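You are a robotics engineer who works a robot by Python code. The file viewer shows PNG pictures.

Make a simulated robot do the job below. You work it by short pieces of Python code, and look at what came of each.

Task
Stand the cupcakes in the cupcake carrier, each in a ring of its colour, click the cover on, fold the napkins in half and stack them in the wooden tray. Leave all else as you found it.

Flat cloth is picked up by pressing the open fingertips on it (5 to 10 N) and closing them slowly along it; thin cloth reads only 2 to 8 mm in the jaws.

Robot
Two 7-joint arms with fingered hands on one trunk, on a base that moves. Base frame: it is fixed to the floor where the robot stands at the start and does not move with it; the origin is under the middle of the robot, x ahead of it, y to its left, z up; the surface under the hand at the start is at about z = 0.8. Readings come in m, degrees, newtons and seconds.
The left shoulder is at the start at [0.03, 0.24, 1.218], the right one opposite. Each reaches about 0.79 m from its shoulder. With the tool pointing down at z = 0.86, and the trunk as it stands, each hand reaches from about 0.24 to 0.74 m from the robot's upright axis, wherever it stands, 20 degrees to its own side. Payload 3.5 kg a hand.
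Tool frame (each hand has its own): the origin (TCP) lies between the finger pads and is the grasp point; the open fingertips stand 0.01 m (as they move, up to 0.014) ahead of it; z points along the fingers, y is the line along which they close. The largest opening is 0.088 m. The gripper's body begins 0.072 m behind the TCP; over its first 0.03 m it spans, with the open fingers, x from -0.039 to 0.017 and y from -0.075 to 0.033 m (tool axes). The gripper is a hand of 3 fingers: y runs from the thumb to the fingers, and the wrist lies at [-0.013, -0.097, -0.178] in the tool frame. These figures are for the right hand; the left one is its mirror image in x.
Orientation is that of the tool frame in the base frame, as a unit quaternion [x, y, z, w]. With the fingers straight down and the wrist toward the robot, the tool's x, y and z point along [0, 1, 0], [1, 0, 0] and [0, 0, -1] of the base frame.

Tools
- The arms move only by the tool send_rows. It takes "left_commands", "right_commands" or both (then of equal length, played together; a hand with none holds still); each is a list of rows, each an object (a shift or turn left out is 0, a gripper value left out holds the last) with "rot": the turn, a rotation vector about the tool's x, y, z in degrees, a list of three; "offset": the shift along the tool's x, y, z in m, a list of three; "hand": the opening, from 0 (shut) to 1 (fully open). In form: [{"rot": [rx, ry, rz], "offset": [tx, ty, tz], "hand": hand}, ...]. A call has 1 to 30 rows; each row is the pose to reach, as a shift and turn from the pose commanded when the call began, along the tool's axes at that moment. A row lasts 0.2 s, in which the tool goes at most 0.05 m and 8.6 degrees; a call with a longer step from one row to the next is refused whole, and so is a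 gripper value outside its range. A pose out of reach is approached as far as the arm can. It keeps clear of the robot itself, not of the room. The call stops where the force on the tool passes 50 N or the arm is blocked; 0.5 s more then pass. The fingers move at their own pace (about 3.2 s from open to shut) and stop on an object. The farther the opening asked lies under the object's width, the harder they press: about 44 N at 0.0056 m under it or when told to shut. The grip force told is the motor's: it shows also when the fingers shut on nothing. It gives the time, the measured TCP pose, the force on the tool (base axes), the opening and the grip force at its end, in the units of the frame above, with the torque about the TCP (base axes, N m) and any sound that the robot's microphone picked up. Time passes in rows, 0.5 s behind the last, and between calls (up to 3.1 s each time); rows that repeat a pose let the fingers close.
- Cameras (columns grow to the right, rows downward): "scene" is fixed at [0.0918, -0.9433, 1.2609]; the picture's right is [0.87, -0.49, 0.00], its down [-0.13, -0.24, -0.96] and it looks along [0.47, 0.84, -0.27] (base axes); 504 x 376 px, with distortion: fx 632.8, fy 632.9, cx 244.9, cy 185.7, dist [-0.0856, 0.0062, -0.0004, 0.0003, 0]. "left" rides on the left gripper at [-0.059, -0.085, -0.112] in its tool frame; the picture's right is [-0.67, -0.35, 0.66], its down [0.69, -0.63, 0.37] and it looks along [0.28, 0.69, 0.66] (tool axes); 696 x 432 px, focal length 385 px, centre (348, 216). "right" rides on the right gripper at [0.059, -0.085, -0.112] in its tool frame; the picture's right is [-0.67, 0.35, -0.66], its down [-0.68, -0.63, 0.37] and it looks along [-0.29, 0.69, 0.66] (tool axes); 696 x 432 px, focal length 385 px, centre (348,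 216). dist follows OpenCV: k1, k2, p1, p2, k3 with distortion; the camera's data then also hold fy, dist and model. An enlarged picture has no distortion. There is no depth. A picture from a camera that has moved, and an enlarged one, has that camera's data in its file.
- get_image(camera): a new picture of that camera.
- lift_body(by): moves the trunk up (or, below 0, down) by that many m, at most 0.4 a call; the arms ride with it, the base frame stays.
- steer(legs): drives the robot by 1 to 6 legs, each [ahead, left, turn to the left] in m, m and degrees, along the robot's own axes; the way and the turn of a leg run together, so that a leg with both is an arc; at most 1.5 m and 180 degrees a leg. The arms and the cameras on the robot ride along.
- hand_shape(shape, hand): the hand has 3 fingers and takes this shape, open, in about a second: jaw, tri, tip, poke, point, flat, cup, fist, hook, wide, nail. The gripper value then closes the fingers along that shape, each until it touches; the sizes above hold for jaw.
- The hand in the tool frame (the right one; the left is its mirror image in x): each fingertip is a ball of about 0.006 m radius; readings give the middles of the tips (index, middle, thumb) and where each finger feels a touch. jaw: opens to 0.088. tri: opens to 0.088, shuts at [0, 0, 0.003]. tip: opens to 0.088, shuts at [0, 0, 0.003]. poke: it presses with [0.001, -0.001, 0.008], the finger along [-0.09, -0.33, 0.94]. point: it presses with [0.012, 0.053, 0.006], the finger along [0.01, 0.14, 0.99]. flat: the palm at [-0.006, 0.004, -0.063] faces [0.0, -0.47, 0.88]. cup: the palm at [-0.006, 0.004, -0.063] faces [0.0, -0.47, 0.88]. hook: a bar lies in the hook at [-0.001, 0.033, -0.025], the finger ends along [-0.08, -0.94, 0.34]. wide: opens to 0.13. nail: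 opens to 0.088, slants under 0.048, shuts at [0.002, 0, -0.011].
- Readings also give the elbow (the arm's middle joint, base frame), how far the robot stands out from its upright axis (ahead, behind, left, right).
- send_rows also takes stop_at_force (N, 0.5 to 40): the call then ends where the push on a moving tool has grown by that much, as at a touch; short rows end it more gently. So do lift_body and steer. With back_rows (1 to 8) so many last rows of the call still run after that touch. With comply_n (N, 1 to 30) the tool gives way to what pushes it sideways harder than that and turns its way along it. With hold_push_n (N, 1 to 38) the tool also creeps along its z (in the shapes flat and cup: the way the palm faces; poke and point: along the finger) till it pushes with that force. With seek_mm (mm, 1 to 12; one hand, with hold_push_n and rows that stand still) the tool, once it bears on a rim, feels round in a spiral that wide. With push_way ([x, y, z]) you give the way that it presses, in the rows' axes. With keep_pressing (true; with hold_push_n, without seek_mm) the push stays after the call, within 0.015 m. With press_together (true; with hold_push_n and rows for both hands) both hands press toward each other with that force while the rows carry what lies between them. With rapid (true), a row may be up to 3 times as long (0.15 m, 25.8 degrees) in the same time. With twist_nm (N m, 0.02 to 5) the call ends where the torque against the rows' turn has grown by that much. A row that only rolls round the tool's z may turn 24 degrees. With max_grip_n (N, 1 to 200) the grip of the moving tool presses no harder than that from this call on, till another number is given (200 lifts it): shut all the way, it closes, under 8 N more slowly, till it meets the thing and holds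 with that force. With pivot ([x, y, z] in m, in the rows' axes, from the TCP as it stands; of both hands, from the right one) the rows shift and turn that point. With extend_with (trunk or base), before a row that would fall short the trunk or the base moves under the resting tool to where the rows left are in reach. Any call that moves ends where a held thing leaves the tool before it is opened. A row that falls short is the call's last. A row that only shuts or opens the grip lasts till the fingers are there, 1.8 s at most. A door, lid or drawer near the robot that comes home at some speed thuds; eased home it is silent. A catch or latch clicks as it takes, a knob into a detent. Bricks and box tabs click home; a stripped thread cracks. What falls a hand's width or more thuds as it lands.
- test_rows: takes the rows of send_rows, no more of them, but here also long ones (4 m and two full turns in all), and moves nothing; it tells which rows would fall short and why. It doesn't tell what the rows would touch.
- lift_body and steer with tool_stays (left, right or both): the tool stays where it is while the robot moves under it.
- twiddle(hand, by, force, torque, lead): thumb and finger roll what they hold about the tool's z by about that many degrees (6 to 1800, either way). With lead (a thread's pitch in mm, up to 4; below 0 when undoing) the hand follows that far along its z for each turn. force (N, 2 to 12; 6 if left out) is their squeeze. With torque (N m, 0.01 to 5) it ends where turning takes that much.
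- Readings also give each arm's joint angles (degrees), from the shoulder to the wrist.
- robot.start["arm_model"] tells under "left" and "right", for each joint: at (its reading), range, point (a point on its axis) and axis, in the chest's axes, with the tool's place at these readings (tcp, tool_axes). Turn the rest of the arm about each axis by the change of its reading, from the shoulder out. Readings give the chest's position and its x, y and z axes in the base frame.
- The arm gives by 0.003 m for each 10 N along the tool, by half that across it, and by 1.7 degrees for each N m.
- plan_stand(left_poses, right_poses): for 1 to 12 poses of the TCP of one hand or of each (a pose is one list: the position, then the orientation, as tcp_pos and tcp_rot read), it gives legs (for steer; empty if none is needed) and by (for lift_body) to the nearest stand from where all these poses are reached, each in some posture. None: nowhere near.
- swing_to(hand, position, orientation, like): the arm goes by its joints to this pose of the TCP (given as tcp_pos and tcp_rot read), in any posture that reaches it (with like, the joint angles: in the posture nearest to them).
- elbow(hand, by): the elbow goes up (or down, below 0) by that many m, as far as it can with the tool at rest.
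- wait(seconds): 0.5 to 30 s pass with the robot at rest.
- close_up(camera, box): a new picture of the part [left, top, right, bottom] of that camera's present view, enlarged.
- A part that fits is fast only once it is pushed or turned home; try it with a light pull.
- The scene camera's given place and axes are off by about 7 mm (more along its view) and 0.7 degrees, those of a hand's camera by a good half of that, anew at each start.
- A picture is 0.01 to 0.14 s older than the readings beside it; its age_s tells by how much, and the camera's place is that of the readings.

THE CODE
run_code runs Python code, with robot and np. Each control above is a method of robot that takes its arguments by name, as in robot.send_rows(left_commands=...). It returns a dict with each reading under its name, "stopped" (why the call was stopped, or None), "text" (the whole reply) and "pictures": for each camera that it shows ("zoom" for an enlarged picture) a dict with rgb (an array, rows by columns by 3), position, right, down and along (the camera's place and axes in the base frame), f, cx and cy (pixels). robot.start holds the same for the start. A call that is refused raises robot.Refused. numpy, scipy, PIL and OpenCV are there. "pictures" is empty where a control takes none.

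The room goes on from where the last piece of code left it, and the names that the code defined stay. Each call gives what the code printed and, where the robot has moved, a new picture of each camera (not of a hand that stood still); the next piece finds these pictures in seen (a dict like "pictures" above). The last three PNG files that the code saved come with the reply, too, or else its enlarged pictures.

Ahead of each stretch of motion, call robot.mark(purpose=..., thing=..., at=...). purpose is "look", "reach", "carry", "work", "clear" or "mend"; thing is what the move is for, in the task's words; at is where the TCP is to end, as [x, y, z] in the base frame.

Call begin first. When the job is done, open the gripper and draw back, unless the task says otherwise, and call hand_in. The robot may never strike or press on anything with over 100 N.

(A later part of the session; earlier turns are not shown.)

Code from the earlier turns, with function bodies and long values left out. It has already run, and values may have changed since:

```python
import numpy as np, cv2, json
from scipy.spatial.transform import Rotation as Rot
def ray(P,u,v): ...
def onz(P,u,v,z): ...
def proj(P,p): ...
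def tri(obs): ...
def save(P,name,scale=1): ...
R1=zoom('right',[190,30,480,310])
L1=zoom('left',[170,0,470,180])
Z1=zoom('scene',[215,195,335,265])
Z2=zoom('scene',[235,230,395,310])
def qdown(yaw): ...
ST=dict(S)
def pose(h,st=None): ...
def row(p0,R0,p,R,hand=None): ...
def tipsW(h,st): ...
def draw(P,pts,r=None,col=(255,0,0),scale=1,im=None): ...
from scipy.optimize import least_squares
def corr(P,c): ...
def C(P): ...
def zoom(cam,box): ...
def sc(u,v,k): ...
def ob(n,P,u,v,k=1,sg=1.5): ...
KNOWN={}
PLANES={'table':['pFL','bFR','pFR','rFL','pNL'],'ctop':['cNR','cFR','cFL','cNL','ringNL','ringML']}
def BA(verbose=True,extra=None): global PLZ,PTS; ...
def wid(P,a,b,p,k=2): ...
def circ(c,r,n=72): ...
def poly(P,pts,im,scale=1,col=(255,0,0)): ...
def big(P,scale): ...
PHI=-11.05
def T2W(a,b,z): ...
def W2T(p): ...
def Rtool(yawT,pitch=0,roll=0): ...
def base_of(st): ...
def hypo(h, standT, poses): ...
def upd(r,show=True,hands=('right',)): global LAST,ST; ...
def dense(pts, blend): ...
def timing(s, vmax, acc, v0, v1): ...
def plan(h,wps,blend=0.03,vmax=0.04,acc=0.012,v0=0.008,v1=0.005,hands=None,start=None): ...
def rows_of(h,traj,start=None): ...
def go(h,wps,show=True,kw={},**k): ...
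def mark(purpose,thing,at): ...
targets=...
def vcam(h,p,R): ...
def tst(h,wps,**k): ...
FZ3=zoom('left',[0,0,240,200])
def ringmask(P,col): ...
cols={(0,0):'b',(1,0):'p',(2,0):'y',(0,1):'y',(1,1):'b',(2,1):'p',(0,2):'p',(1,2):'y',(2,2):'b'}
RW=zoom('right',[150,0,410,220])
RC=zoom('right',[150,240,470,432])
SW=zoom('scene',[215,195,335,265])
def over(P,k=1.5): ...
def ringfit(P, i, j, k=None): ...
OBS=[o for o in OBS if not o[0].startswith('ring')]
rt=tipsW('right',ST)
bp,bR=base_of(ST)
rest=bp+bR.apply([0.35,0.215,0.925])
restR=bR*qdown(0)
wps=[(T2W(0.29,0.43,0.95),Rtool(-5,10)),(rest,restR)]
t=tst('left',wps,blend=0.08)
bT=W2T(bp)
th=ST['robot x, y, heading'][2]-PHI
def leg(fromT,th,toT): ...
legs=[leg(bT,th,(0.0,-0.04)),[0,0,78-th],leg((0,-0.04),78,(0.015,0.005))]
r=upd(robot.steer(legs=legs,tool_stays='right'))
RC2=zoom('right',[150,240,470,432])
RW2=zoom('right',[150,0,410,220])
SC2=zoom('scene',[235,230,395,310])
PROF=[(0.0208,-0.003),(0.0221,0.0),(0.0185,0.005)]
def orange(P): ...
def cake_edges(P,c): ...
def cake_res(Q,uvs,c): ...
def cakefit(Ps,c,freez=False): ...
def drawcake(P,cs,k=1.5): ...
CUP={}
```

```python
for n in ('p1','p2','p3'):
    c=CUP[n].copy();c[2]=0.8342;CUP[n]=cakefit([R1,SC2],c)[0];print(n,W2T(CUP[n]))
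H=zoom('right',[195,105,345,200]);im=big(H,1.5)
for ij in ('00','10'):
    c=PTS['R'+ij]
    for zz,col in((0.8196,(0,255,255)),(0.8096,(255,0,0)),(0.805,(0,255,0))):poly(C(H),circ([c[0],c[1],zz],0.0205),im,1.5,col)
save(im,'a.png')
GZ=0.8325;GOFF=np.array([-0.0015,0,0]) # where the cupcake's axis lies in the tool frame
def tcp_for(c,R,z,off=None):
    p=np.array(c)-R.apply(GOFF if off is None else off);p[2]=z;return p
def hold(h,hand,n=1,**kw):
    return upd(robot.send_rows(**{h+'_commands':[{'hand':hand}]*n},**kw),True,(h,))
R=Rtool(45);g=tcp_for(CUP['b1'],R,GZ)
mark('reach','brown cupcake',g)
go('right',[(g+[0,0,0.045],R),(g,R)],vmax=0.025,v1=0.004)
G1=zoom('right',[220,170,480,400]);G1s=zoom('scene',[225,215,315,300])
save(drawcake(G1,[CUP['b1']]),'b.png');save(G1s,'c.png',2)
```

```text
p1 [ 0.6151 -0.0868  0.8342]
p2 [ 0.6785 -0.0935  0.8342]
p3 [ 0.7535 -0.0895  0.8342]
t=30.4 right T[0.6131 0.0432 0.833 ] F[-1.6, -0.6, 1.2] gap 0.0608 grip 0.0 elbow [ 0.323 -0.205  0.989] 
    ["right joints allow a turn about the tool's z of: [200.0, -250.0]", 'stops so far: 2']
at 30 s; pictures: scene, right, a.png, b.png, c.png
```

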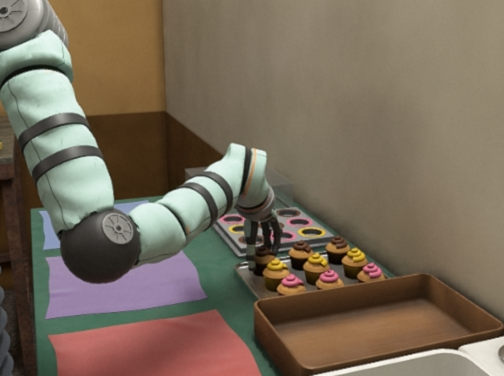

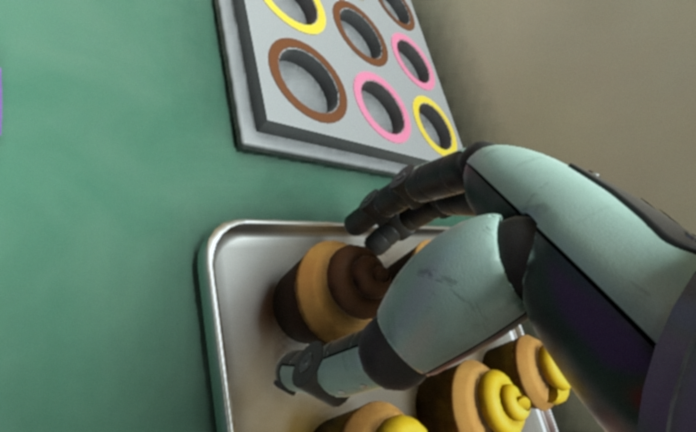

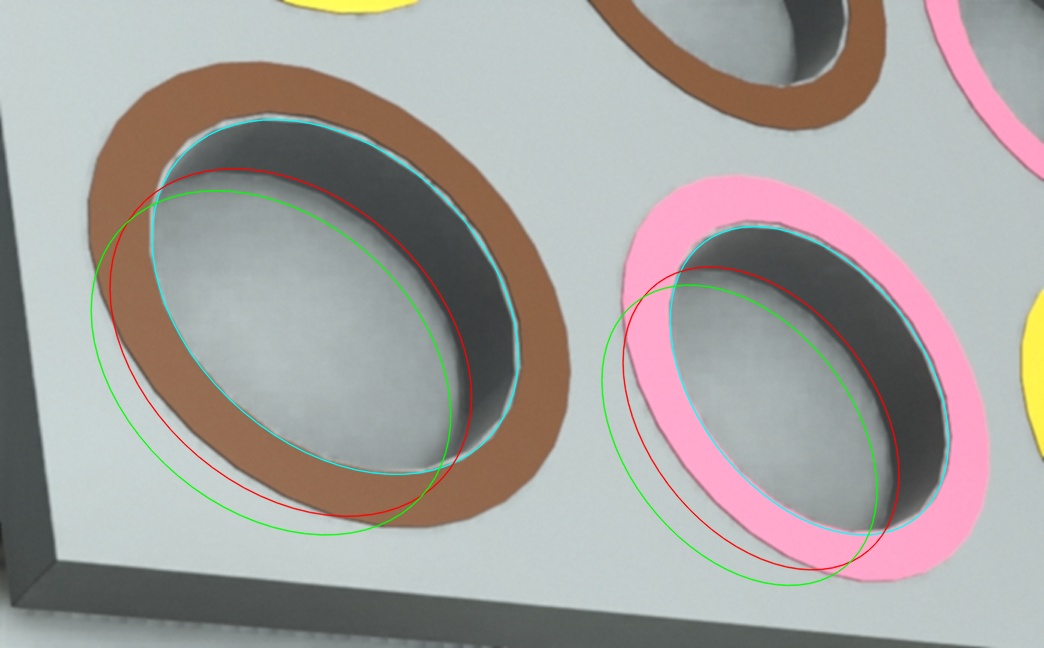

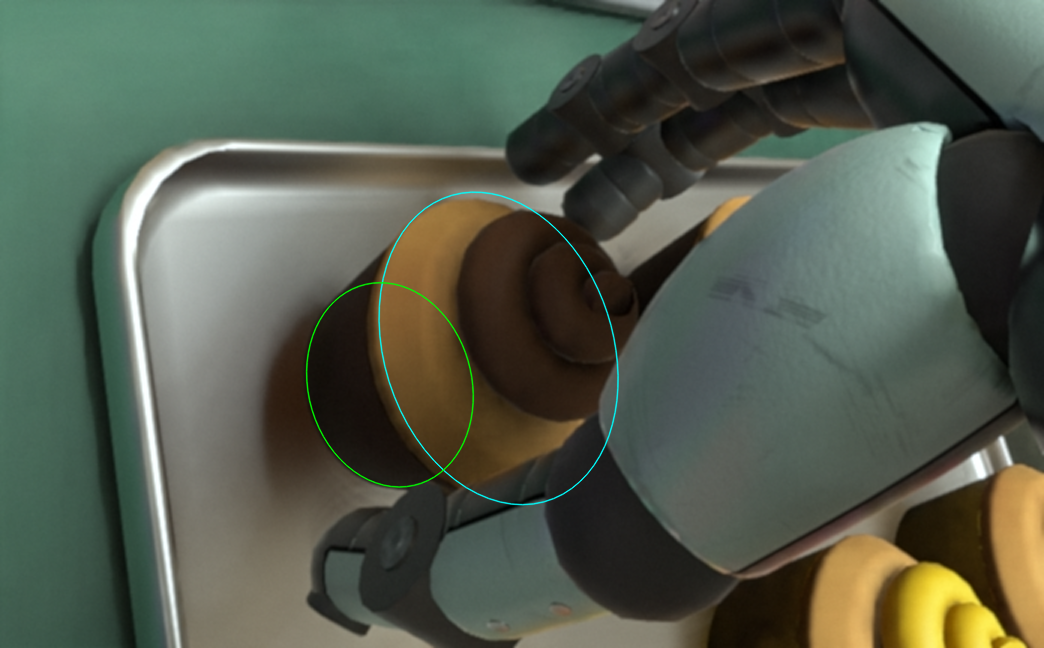

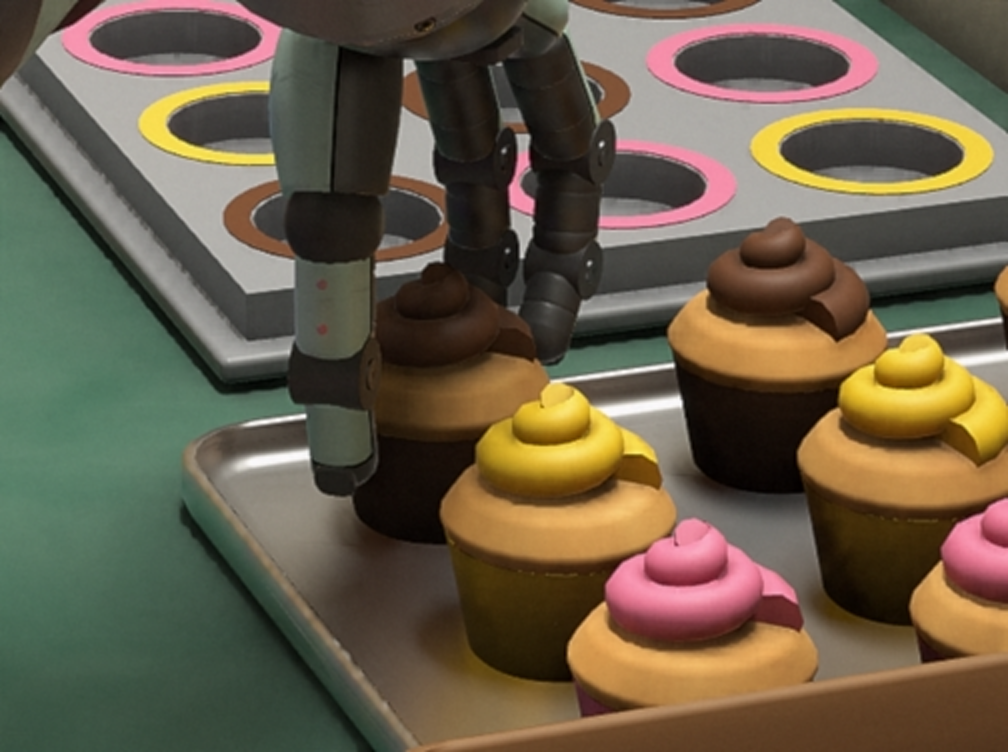

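```python
r=hold('right',0.0,2,max_grip_n=3)
print([l for l in r['text'].split('\n') if l.startswith('right')])
G2=zoom('right',[220,170,480,400]);G2s=zoom('scene',[225,215,315,300])
save(drawcake(G2,[CUP['b1']]),'b.png');save(G2s,'c.png',2)
```

```text
t=32.5 right T[0.6132 0.0432 0.833 ] F[-1.7, -0.6, 1.2] gap 0.036 grip 3.1 elbow [ 0.323 -0.205  0.989] 
    ['right_touch: [[0.0031, 0.0177, 0.0017], [-0.008, 0.0174, 0.002], [-0.0021, -0.0219, 0.0019]]', "right joints allow a turn about the tool's z of: [200.0, -250.0]", 'stops so far: 2']
['right_tcp_pos: [0.6101, -0.0751, 0.833]', 'right_tcp_rot: [0.469, 0.883, 0.0, 0.001]', 'right_force: [-1.7, -0.6, 1.2]', 'right_mean force: [-1.64, -0.56, 1.22]', 'right_torque: [-0.04, -0.26, 0.01]', 'right_finger_gap: 0.036', 'right_grip_force: 3.1', 'right_shape: jaw', 'right_fingertips: [[0.0053, 0.022, 0.0031], [-0.0086, 0.0215, 0.0028], [0.0005, -0.0272, 0.0027]]', 'right_touch: [[0.0031, 0.0177, 0.0017], [-0.008, 0.0174, 0.002], [-0.0021, -0.0219, 0.0019]]', 'right_joint angles: [-32.7, 18.6, 45.7, 114.8, 63.1, -73.2, 15.0]', 'right_elbow: [0.278, -0.263, 0.989]', "right joints allow a turn about the tool's z of: [200.0, -250.0]"]
at 33 s; pictures: scene, right, b.png, c.png
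```

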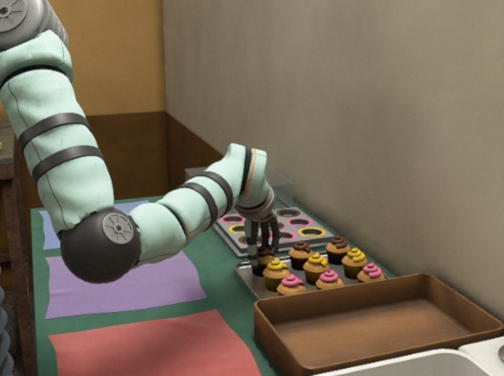

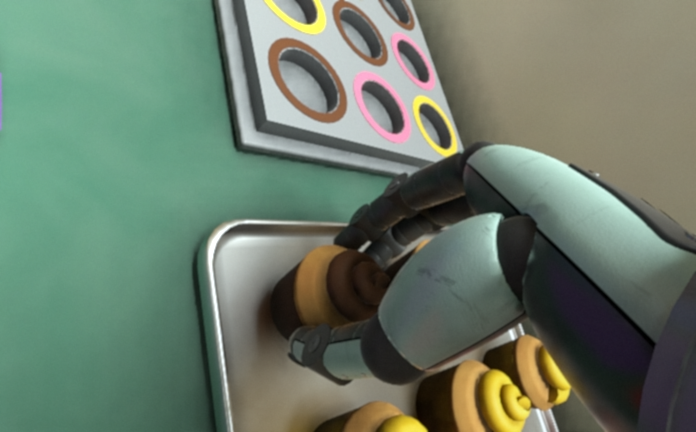

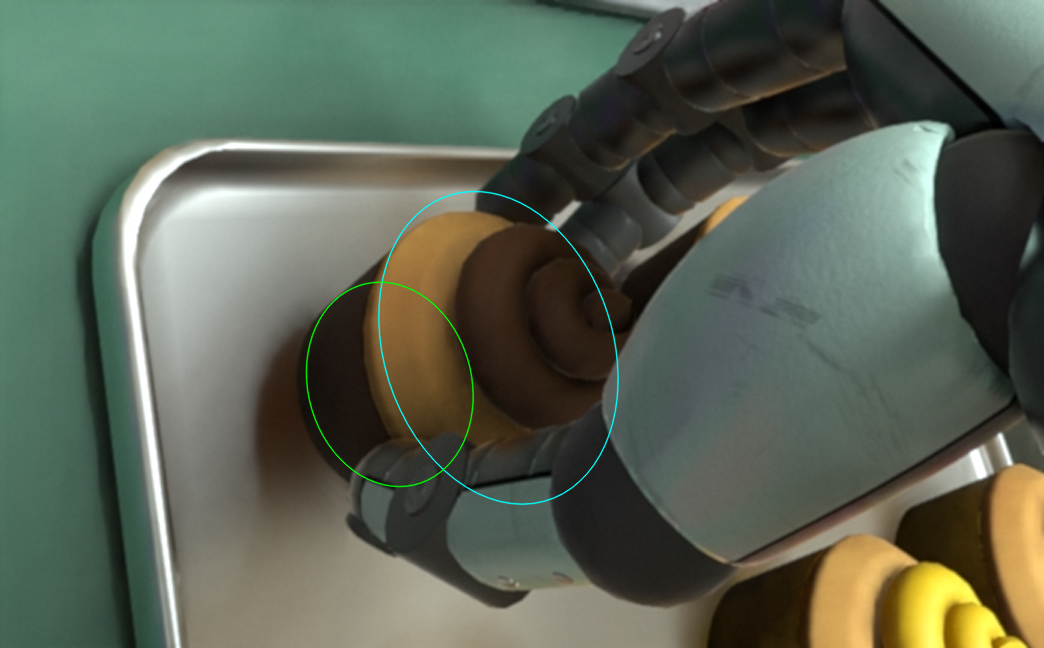

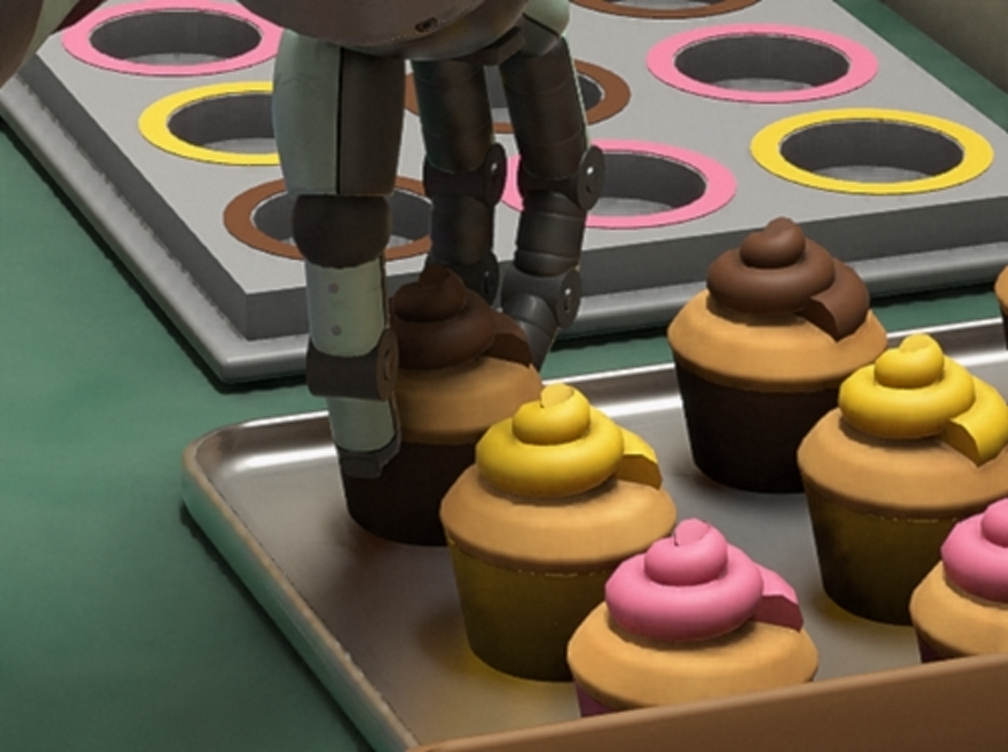

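```python
def inhand():
    t=np.array(ST['right_fingertips'])[:,:2]
    s=least_squares(lambda c:np.r_[np.linalg.norm(t-c,axis=1)-np.mean(np.linalg.norm(t-c,axis=1)),0.1*(c[0]+0.002)],[0,0])
    return np.r_[s.x,0]
off=inhand();print(off)
off=np.array([-0.002,-0.0025,0])
PZ=GZ+0.0035
p,_=pose('right');R=Rtool(45)
tgt=tcp_for(PTS['R22'],R,PZ,off)
mark('carry','brown cupcake',tgt)
go('right',[(np.r_[p[:2],0.895],R),(np.r_[tgt[:2],0.895],R),(np.r_[tgt[:2],0.853],R)],blend=0.035,vmax=0.035,acc=0.009,v0=0.006)
print(ST['right_fingertips'],ST.get('right_touch'))
G3=zoom('right',[200,170,460,400]);G3s=zoom('scene',[250,175,330,240])
p,R_=pose('right');c=p+R_.apply(off);c[2]=p[2]+(0.8342-0.833)
print('cup-ring',W2T(c-PTS['R22']))
im=drawcake(G3,[c]);poly(C(G3),circ(PTS['R22'],0.0268),im,1.5);save(im,'b.png')
im=drawcake(G3s,[c],2);poly(C(G3s),circ(PTS['R22'],0.0268),im,2);save(im,'c.png')
```

```text
[-0.0009 -0.0022  0.    ]
t=36.4 right T[0.7615 0.2864 0.8538] F[-1.1, 0.0, 0.5] gap 0.0332 grip 2.6 elbow [0.488 0.014 1.024] 
    ['right_touch: [[0.0034, 0.0169, 0.0032], [-0.0085, 0.017, 0.0018], [0.0006, -0.0207, 0.002]]', "right joints allow a turn about the tool's z of: [90.0, -50.0]", 'stops so far: 2']
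[[0.0059, 0.021, 0.0045], [-0.0087, 0.0211, 0.0024], [0.0003, -0.0265, 0.0033]] [[0.0034, 0.0169, 0.0032], [-0.0085, 0.017, 0.0018], [0.0006, -0.0207, 0.002]]
cup-ring [ 0.     -0.0003  0.0354]
at 36 s; pictures: scene, right, b.png, c.png
```

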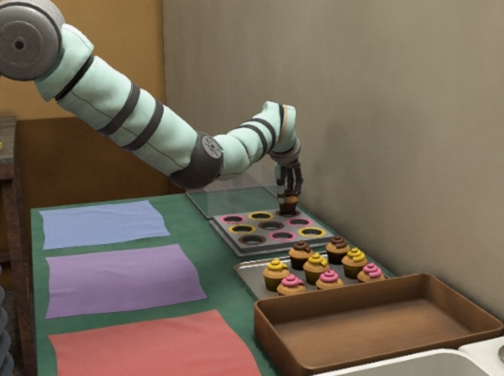

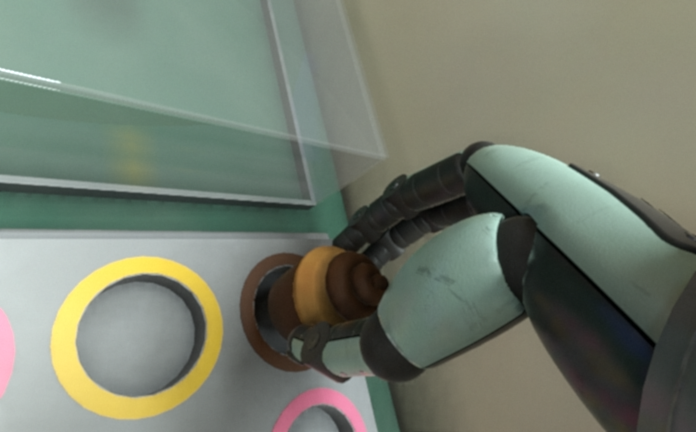

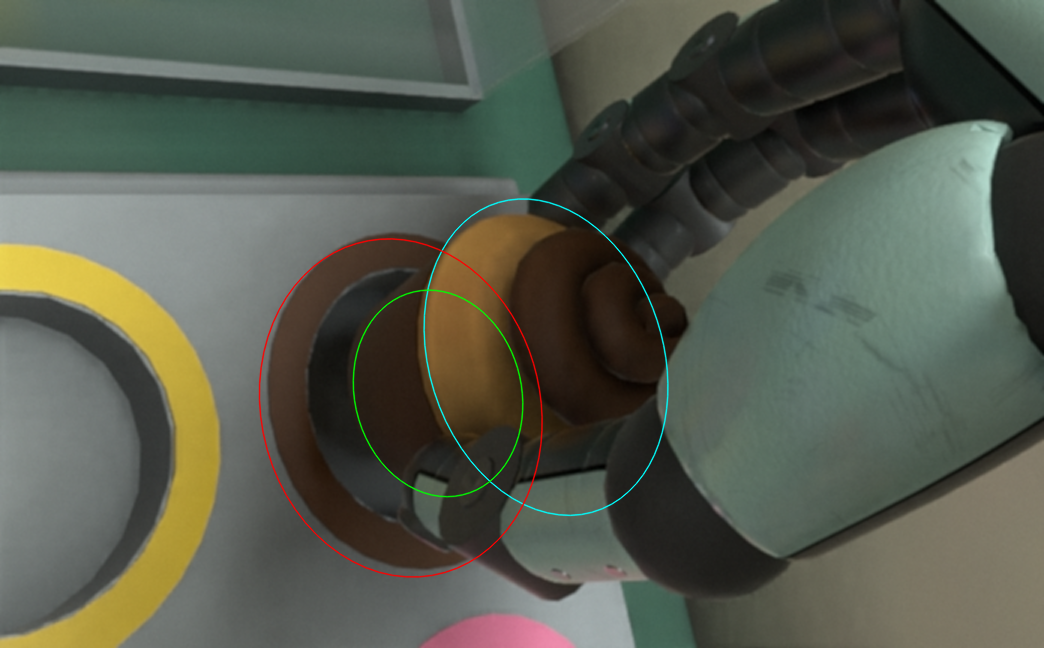

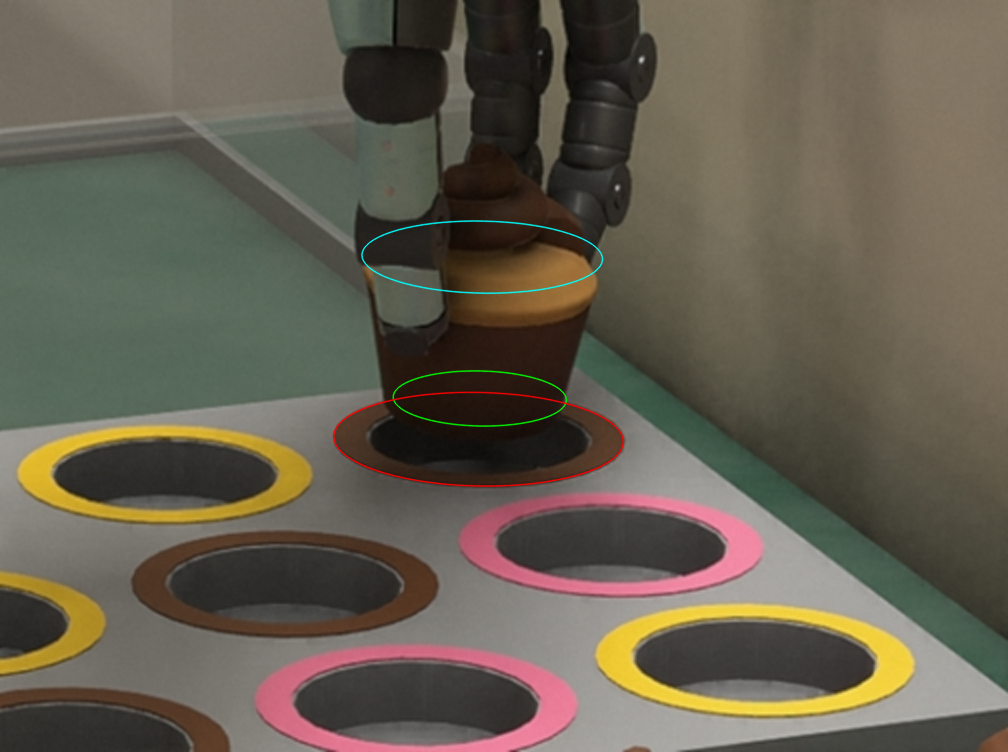

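```python
OPEN=0.66;PZ=0.8378
tgt=tcp_for(PTS['R22'],R,PZ,off)+T2W(0.0007,0.0005,0)
go('right',[(tgt,R)],vmax=0.008,v0=0.005,v1=0.003)
print(ST['right_fingertips'],ST.get('right_touch'))
G4s=zoom('scene',[250,175,330,240])
mark('clear','brown cupcake',np.r_[tgt[:2],0.88])
hold('right',OPEN,1)
G5=zoom('right',[200,170,460,400])
def to_next(n,gz=GZ):
    p,_=pose('right');g=tcp_for(CUP[n],R,gz,np.array([-0.002,-0.0015,0]))
    mark('reach',{'b':'brown','y':'yellow','p':'pink'}[n[0]]+' cupcake',g)
    return go('right',[(np.r_[p[:2],0.895],R),(np.r_[g[:2],0.895],R),(g,R)],blend=0.028,vmax=0.04,acc=0.009,v0=0.007,v1=0.004)
to_next('y1')
G6=zoom('right',[220,170,660,432]);G6s=zoom('scene',[215,180,395,310])
save(G4s,'a.png',2);save(drawcake(G6,[CUP[k] for k in ('y1','y2','p1','p2','p3')]),'b.png');save(G6s,'c.png',2)
```

```text
t=37.6 right T[0.7621 0.2867 0.8377] F[-0.8, 0.3, 0.1] gap 0.0332 grip 3.3 elbow [0.487 0.018 1.022] 
    ['right_touch: [[0.0028, 0.0173, 0.0035], [-0.0083, 0.0178, 0.0024], [-0.0003, -0.0208, 0.0015]]', "right joints allow a turn about the tool's z of: [90.0, -40.0]", 'stops so far: 2']
[[0.0059, 0.021, 0.0045], [-0.0087, 0.0211, 0.0024], [0.0003, -0.0265, 0.0033]] [[0.0028, 0.0173, 0.0035], [-0.0083, 0.0178, 0.0024], [-0.0003, -0.0208, 0.0015]]
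t=39.0 right T[0.7622 0.2868 0.838 ] F[-0.8, 0.3, 0.3] gap 0.06 grip 0.1 elbow [0.487 0.018 1.022] 
    ["right joints allow a turn about the tool's z of: [90.0, -40.0]", 'stops so far: 2']
t=43.3 right T[ 0.6152 -0.0207  0.8321] F[-3.0, -0.7, 1.9] gap 0.06 grip 0.2 elbow [ 0.299 -0.226  1.001] 
    ["right joints allow a turn about the tool's z of: [210.0, -240.0]", 'stops so far: 2']
at 43 s; pictures: scene, right, a.png, b.png, c.png
```

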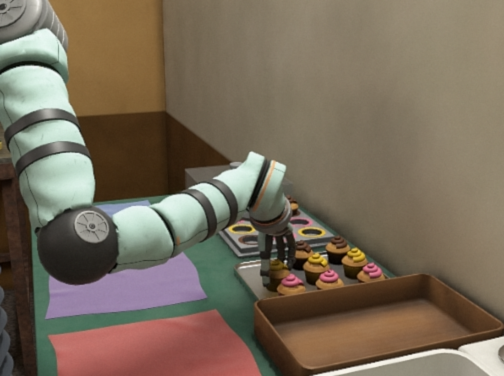

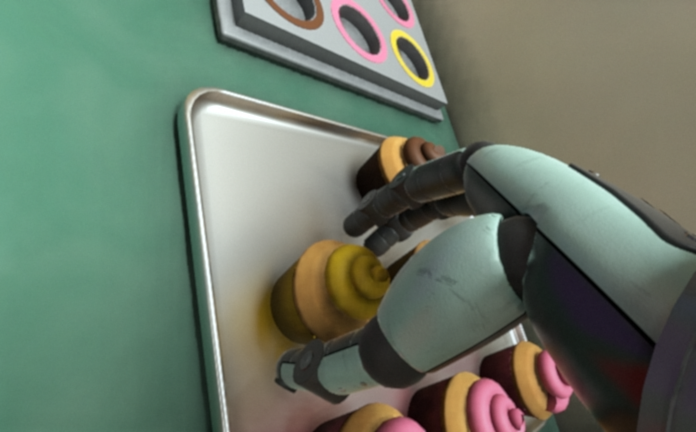

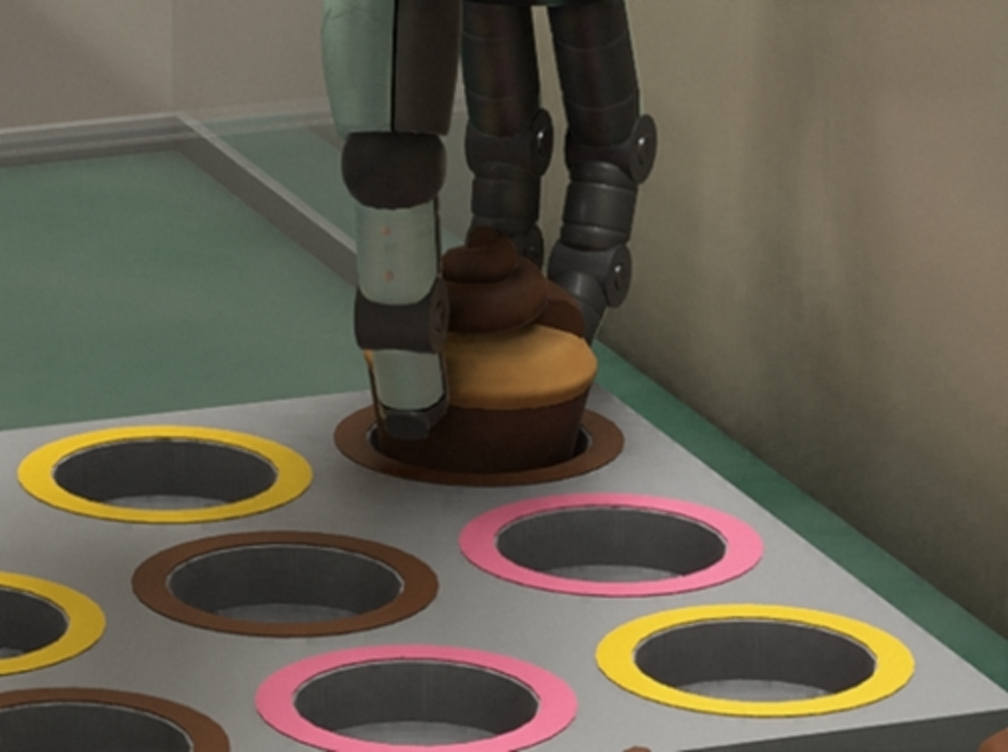

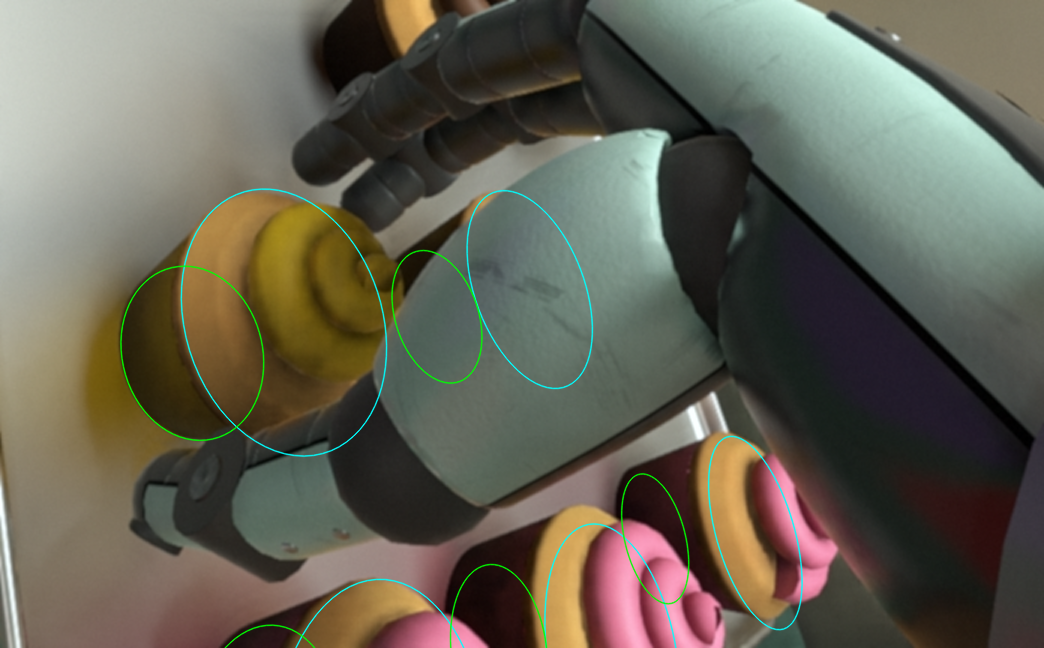

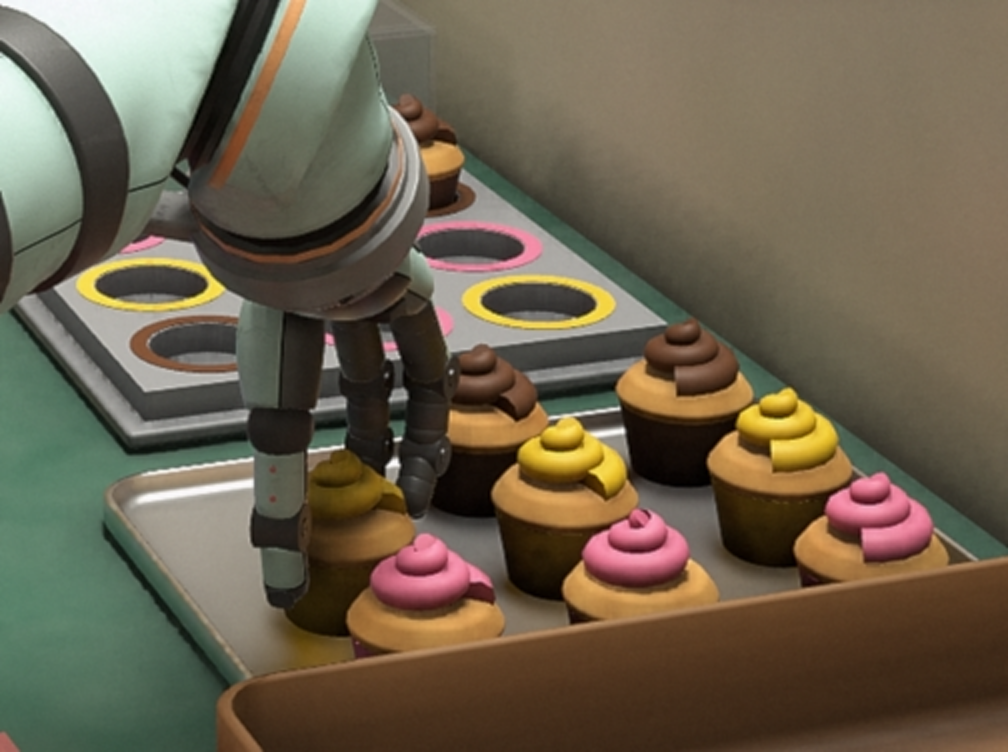

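```python
for n,c in (('p1',T2W(0.615,-0.087,0.8335)),('p2',T2W(0.681,-0.088,0.8335)),('p3',T2W(0.754,-0.088,0.8335))):
    f=cakefit([G6,G6s]+([R1] if n=='p1' else []),c);CUP[n]=f[0];print(n,W2T(f[0]),f[1:],W2T(cakefit([G6],c)[0]))
save(drawcake(G6,[CUP[k] for k in ('y1','y2','p1','p2','p3')]),'a.png')
NAME={'b':'brown','y':'yellow','p':'pink'}
def grip_carry(n,ring):
    hold('right',0.0,2,max_grip_n=3)
    assert 0.028<ST['right_finger_gap']<0.046 and len(ST['right_touch'])>=2
    p,_=pose('right');o=inhand();o[0]=-0.002;o[1]=np.clip(o[1],-0.005,0.003)-0.0003;print('in hand',o)
    tgt=tcp_for(PTS[ring],R,p[2]+0.005,o)+T2W(0.0005,0.0005,0)
    mark('carry',NAME[n[0]]+' cupcake',tgt)
    r=go('right',[(np.r_[p[:2],0.905],R),(np.r_[tgt[:2],0.905],R),(tgt,R)],blend=0.028,vmax=0.035,acc=0.007,v0=0.007,v1=0.003,start=None)
    print('miss',W2T(pose('right')[0]-tgt))
    return tgt
tgt=grip_carry('y1','R20')
save(zoom('right',[200,170,460,400]),'b.png');save(zoom('scene',[250,175,350,260]),'c.png',2)
```

```text
p1 [ 0.6156 -0.0869  0.8335] (84, 133) [ 0.6149 -0.0867  0.8335]
p2 [ 0.6801 -0.0901  0.8335] (53, 96) [ 0.6804 -0.0897  0.8335]
p3 [ 0.7552 -0.0876  0.8335] (51, 111) [ 0.7552 -0.0876  0.8335]
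t=45.0 right T[ 0.6147 -0.0206  0.8324] F[-2.8, -0.5, 1.3] gap 0.0352 grip 3.1 elbow [ 0.298 -0.226  1.001] 
    ['right_touch: [[0.0037, 0.0163, 0.0018], [-0.0083, 0.0167, 0.0022], [0.0002, -0.0222, 0.0014]]', "right joints allow a turn about the tool's z of: [210.0, -240.0]", 'stops so far: 2']
in hand [-0.002  -0.0025  0.    ]
t=49.0 right T[0.7629 0.1635 0.8371] F[-2.0, -0.6, 1.6] gap 0.0344 grip 3.5 elbow [ 0.467 -0.079  1.01 ] 
    ['right_touch: [[0.0038, 0.0158, 0.0025], [-0.0084, 0.0158, 0.0019], [0.0006, -0.0218, 0.0023]]', "right joints allow a turn about the tool's z of: [130.0, -60.0]", 'stops so far: 2']
miss [ 0.0005 -0.0005 -0.0003]
at 49 s; pictures: scene, right, a.png, b.png, c.png
```

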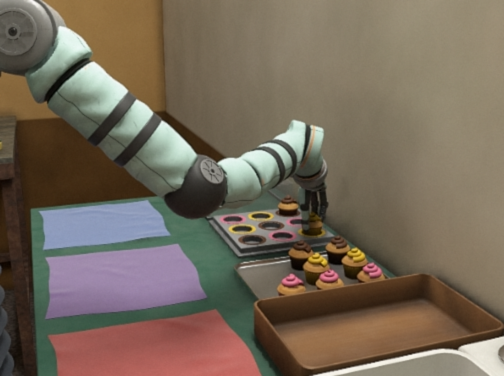

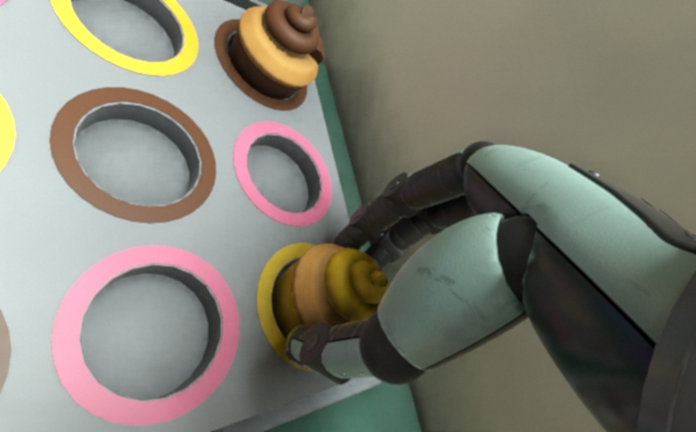

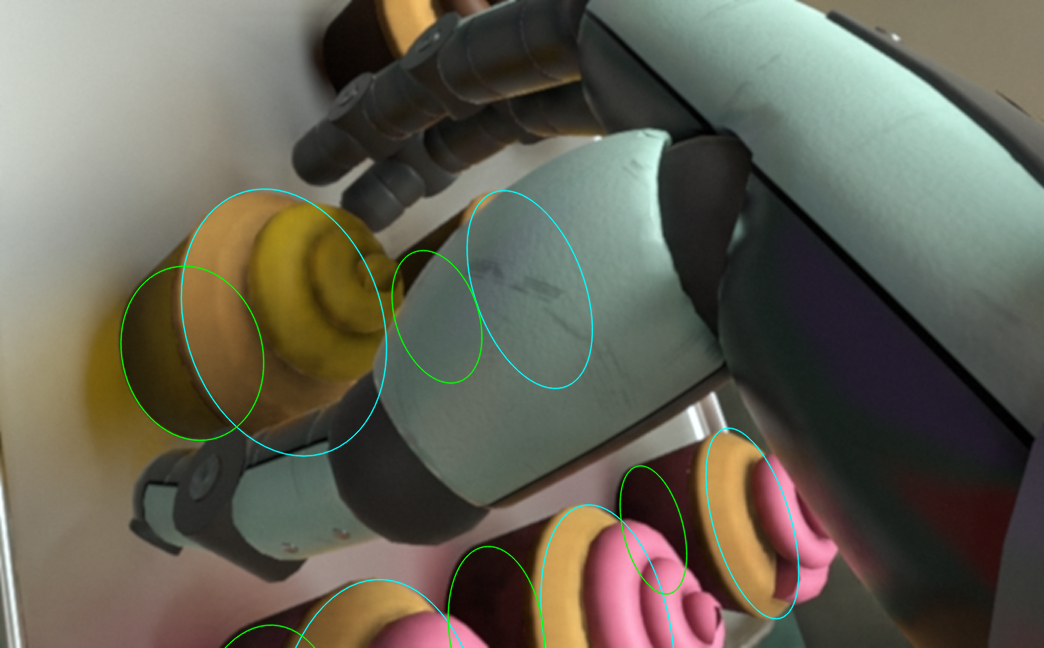

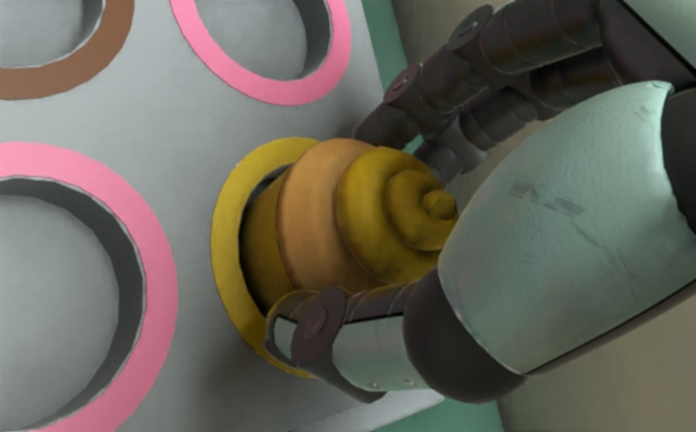

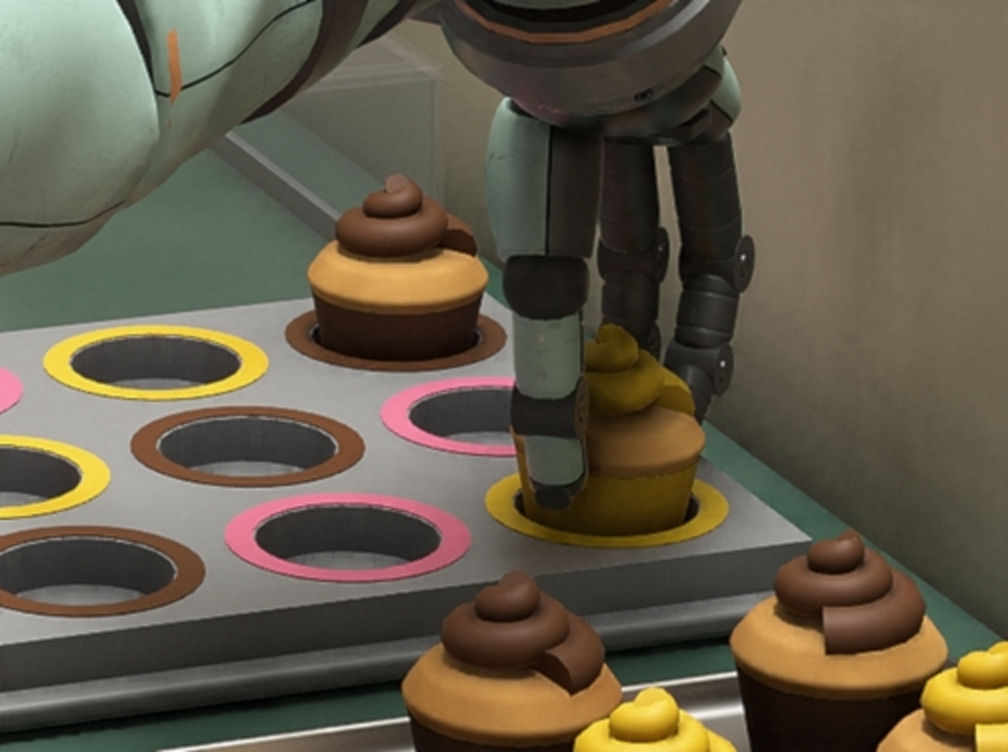

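```python
def release(n):
    mark('clear',NAME[n[0]]+' cupcake',np.r_[pose('right')[0][:2],0.88])
    hold('right',OPEN,1)
def fetch(n):
    r=to_next(n);assert not r['stopped']
    P=zoom('right',[220,170,480,400]);f=cakefit([P],np.r_[CUP[n][:2],0.8335])
    p,R_=pose('right')
    if f[0] is not None: print('seen in hand frame',R_.inv().apply(f[0]-p),f[1:])
    return P
release('y1');P=fetch('p1');save(drawcake(P,[CUP['p1']]),'a.png')
tgt=grip_carry('p1','R21')
save(zoom('right',[200,170,460,400]),'b.png');save(zoom('scene',[215,175,395,310]),'c.png',2)
```

```text
t=50.4 right T[0.7629 0.1637 0.8373] F[-2.0, -0.9, 1.6] gap 0.0588 grip 0.2 elbow [ 0.467 -0.079  1.01 ] 
    ["right joints allow a turn about the tool's z of: [130.0, -60.0]", 'stops so far: 2']
t=54.4 right T[ 0.6167 -0.0853  0.8322] F[-1.6, -0.8, 0.3] gap 0.0584 grip 0.0 elbow [ 0.281 -0.246  1.016] 
    ["right joints allow a turn about the tool's z of: [220.0, -230.0]", 'stops so far: 2']
seen in hand frame [-0.0002 -0.0017 -0.0013] (24, 33)
t=56.1 right T[ 0.6166 -0.0851  0.832 ] F[-1.8, -1.0, -0.2] gap 0.0352 grip 3.1 elbow [ 0.281 -0.246  1.016] 
    ['right_touch: [[0.0053, 0.0188, 0.0034], [-0.0073, 0.0181, 0.0016], [-0.0013, -0.0217, 0.0025]]', "right joints allow a turn about the tool's z of: [220.0, -230.0]", 'stops so far: 2']
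in hand [-0.002  -0.0013  0.    ]
t=60.7 right T[0.7613 0.2244 0.8364] F[-1.6, 0.0, 1.1] gap 0.0344 grip 2.7 elbow [ 0.48  -0.039  1.016] 
    ['right_touch: [[0.0055, 0.0176, 0.0022], [-0.0083, 0.0175, 0.0021], [-0.0011, -0.0199, 0.0022]]', "right joints allow a turn about the tool's z of: [110.0, -50.0]", 'stops so far: 2']
miss [ 0.     -0.0003 -0.0006]
at 61 s; pictures: scene, right, a.png, b.png, c.png
```

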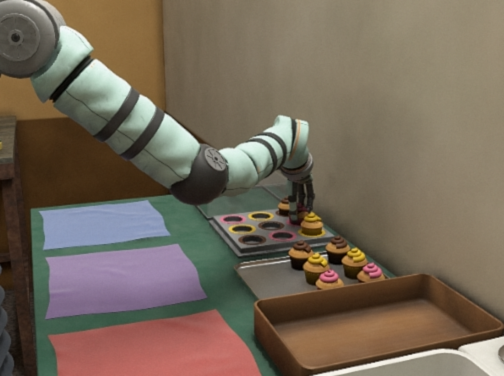

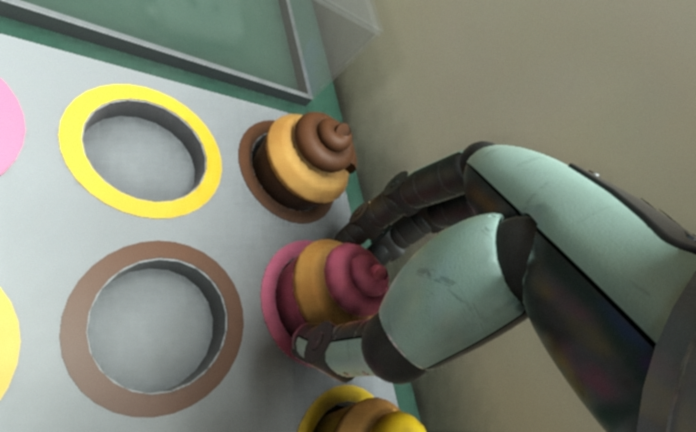

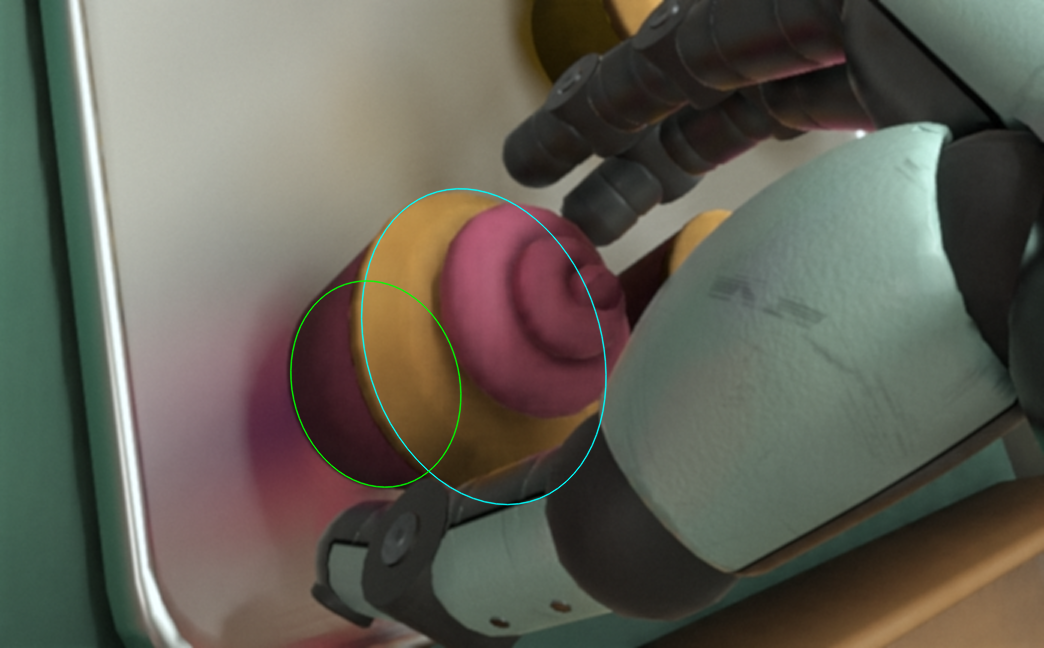

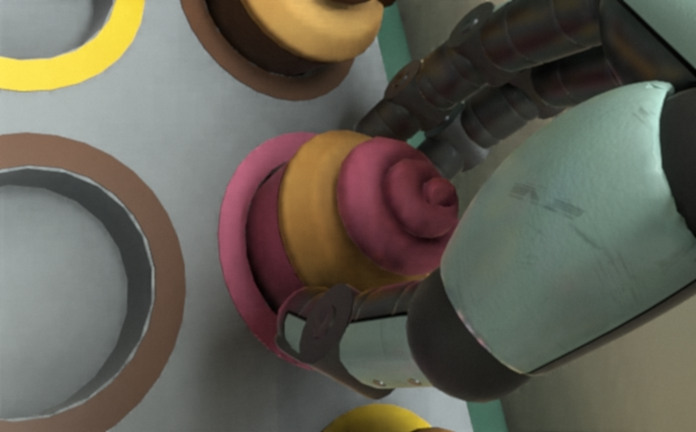

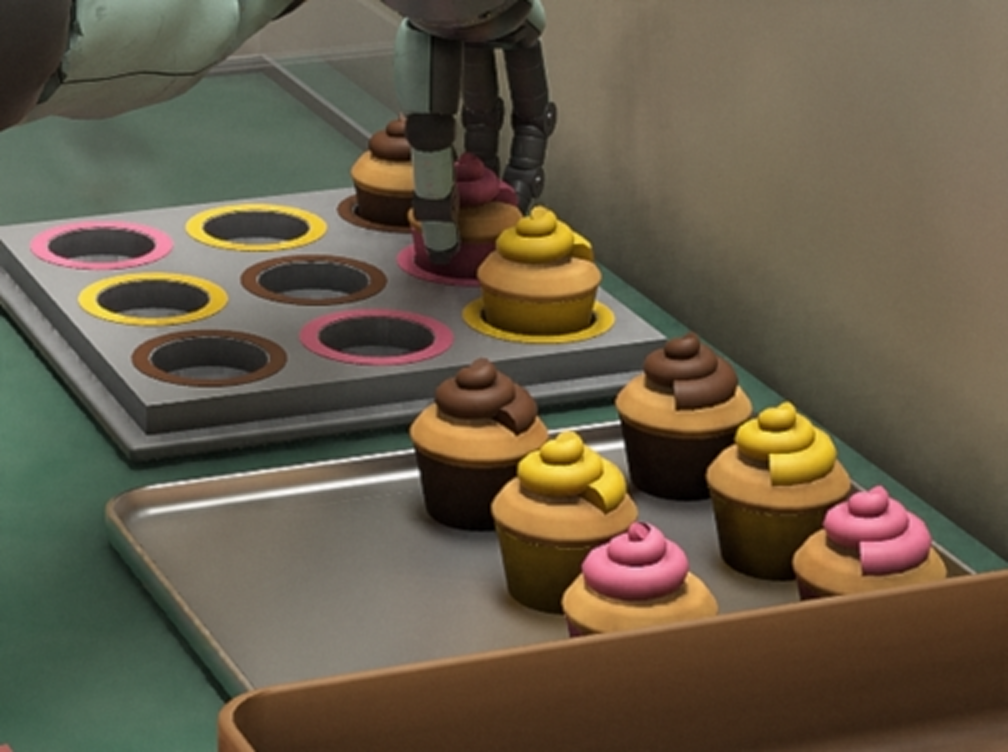

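```python
release('p1');P=fetch('y2')
tgt=grip_carry('y2','R12');save(zoom('right',[160,100,500,420]),'a.png')
assert np.linalg.norm(pose('right')[0]-tgt)<0.002
release('y2');P=fetch('b2')
tgt=grip_carry('b2','R11')
save(zoom('right',[160,100,500,420]),'b.png');save(zoom('scene',[215,175,395,310]),'c.png',2)
```

```text
t=62.1 right T[0.7614 0.2243 0.8362] F[-1.9, -0.2, 1.9] gap 0.0564 grip 0.1 elbow [ 0.481 -0.038  1.016] 
    ["right joints allow a turn about the tool's z of: [110.0, -50.0]", 'stops so far: 2']
t=65.9 right T[ 0.6861 -0.0205  0.8333] F[-0.4, 0.1, 2.8] gap 0.0568 grip 0.2 elbow [ 0.361 -0.212  1.01 ] 
    ["right joints allow a turn about the tool's z of: [190.0, -230.0]", 'stops so far: 2']
seen in hand frame [-0.0026 -0.0009 -0.0002] (23, 35)
t=67.6 right T[ 0.6862 -0.0205  0.8331] F[-0.4, 0.1, 2.8] gap 0.0376 grip 3.2 elbow [ 0.361 -0.212  1.01 ] 
    ['right_touch: [[0.0043, 0.0192, 0.0012], [-0.0078, 0.0185, 0.0014], [-0.0003, -0.021, 0.0012]]', "right joints allow a turn about the tool's z of: [190.0, -230.0]", 'stops so far: 2']
in hand [-0.002  -0.0012  0.    ]
t=72.0 right T[0.6984 0.2868 0.8369] F[-0.4, 0.0, 1.0] gap 0.036 grip 2.8 elbow [ 0.468 -0.023  1.   ] 
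    ['right_touch: [[0.0032, 0.0197, 0.0024], [-0.0064, 0.0191, 0.0022], [0.0008, -0.0199, 0.0007]]', "right joints allow a turn about the tool's z of: [120.0, -80.0]", 'stops so far: 2']
miss [-0.001   0.0004 -0.0012]
t=73.4 right T[0.6984 0.2868 0.8369] F[-0.5, -0.1, 1.0] gap 0.0564 grip 0.1 elbow [ 0.468 -0.023  1.   ] 
    ["right joints allow a turn about the tool's z of: [120.0, -80.0]", 'stops so far: 2']
t=77.2 right T[0.6874 0.0431 0.8331] F[-1.8, 0.1, 0.2] gap 0.0568 grip 0.1 elbow [ 0.387 -0.192  1.007] 
    ["right joints allow a turn about the tool's z of: [180.0, -240.0]", 'stops so far: 2']
seen in hand frame [-0.001  -0.0023 -0.0004] (25, 32)
t=78.9 right T[0.6872 0.043  0.8331] F[-1.9, 0.0, 0.2] gap 0.036 grip 2.7 elbow [ 0.387 -0.192  1.007] 
    ['right_touch: [[0.0032, 0.019, 0.0027], [-0.007, 0.018, 0.0036], [-0.0005, -0.0223, 0.0012]]', "right joints allow a turn about the tool's z of: [180.0, -240.0]", 'stops so far: 2']
in hand [-0.002  -0.0017  0.    ]
t=82.1 right T[0.6994 0.2252 0.8375] F[-1.7, -0.2, 0.8] gap 0.0336 grip 3.0 elbow [ 0.458 -0.076  1.001] 
    ['right_touch: [[0.0035, 0.0174, 0.0028], [-0.0073, 0.017, 0.0031], [0.0, -0.022, 0.0019]]', "right joints allow a turn about the tool's z of: [140.0, -90.0]", 'stops so far: 2']
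miss [-0.0003  0.0004 -0.0006]
at 82 s; pictures: scene, right, a.png, b.png, c.png
```

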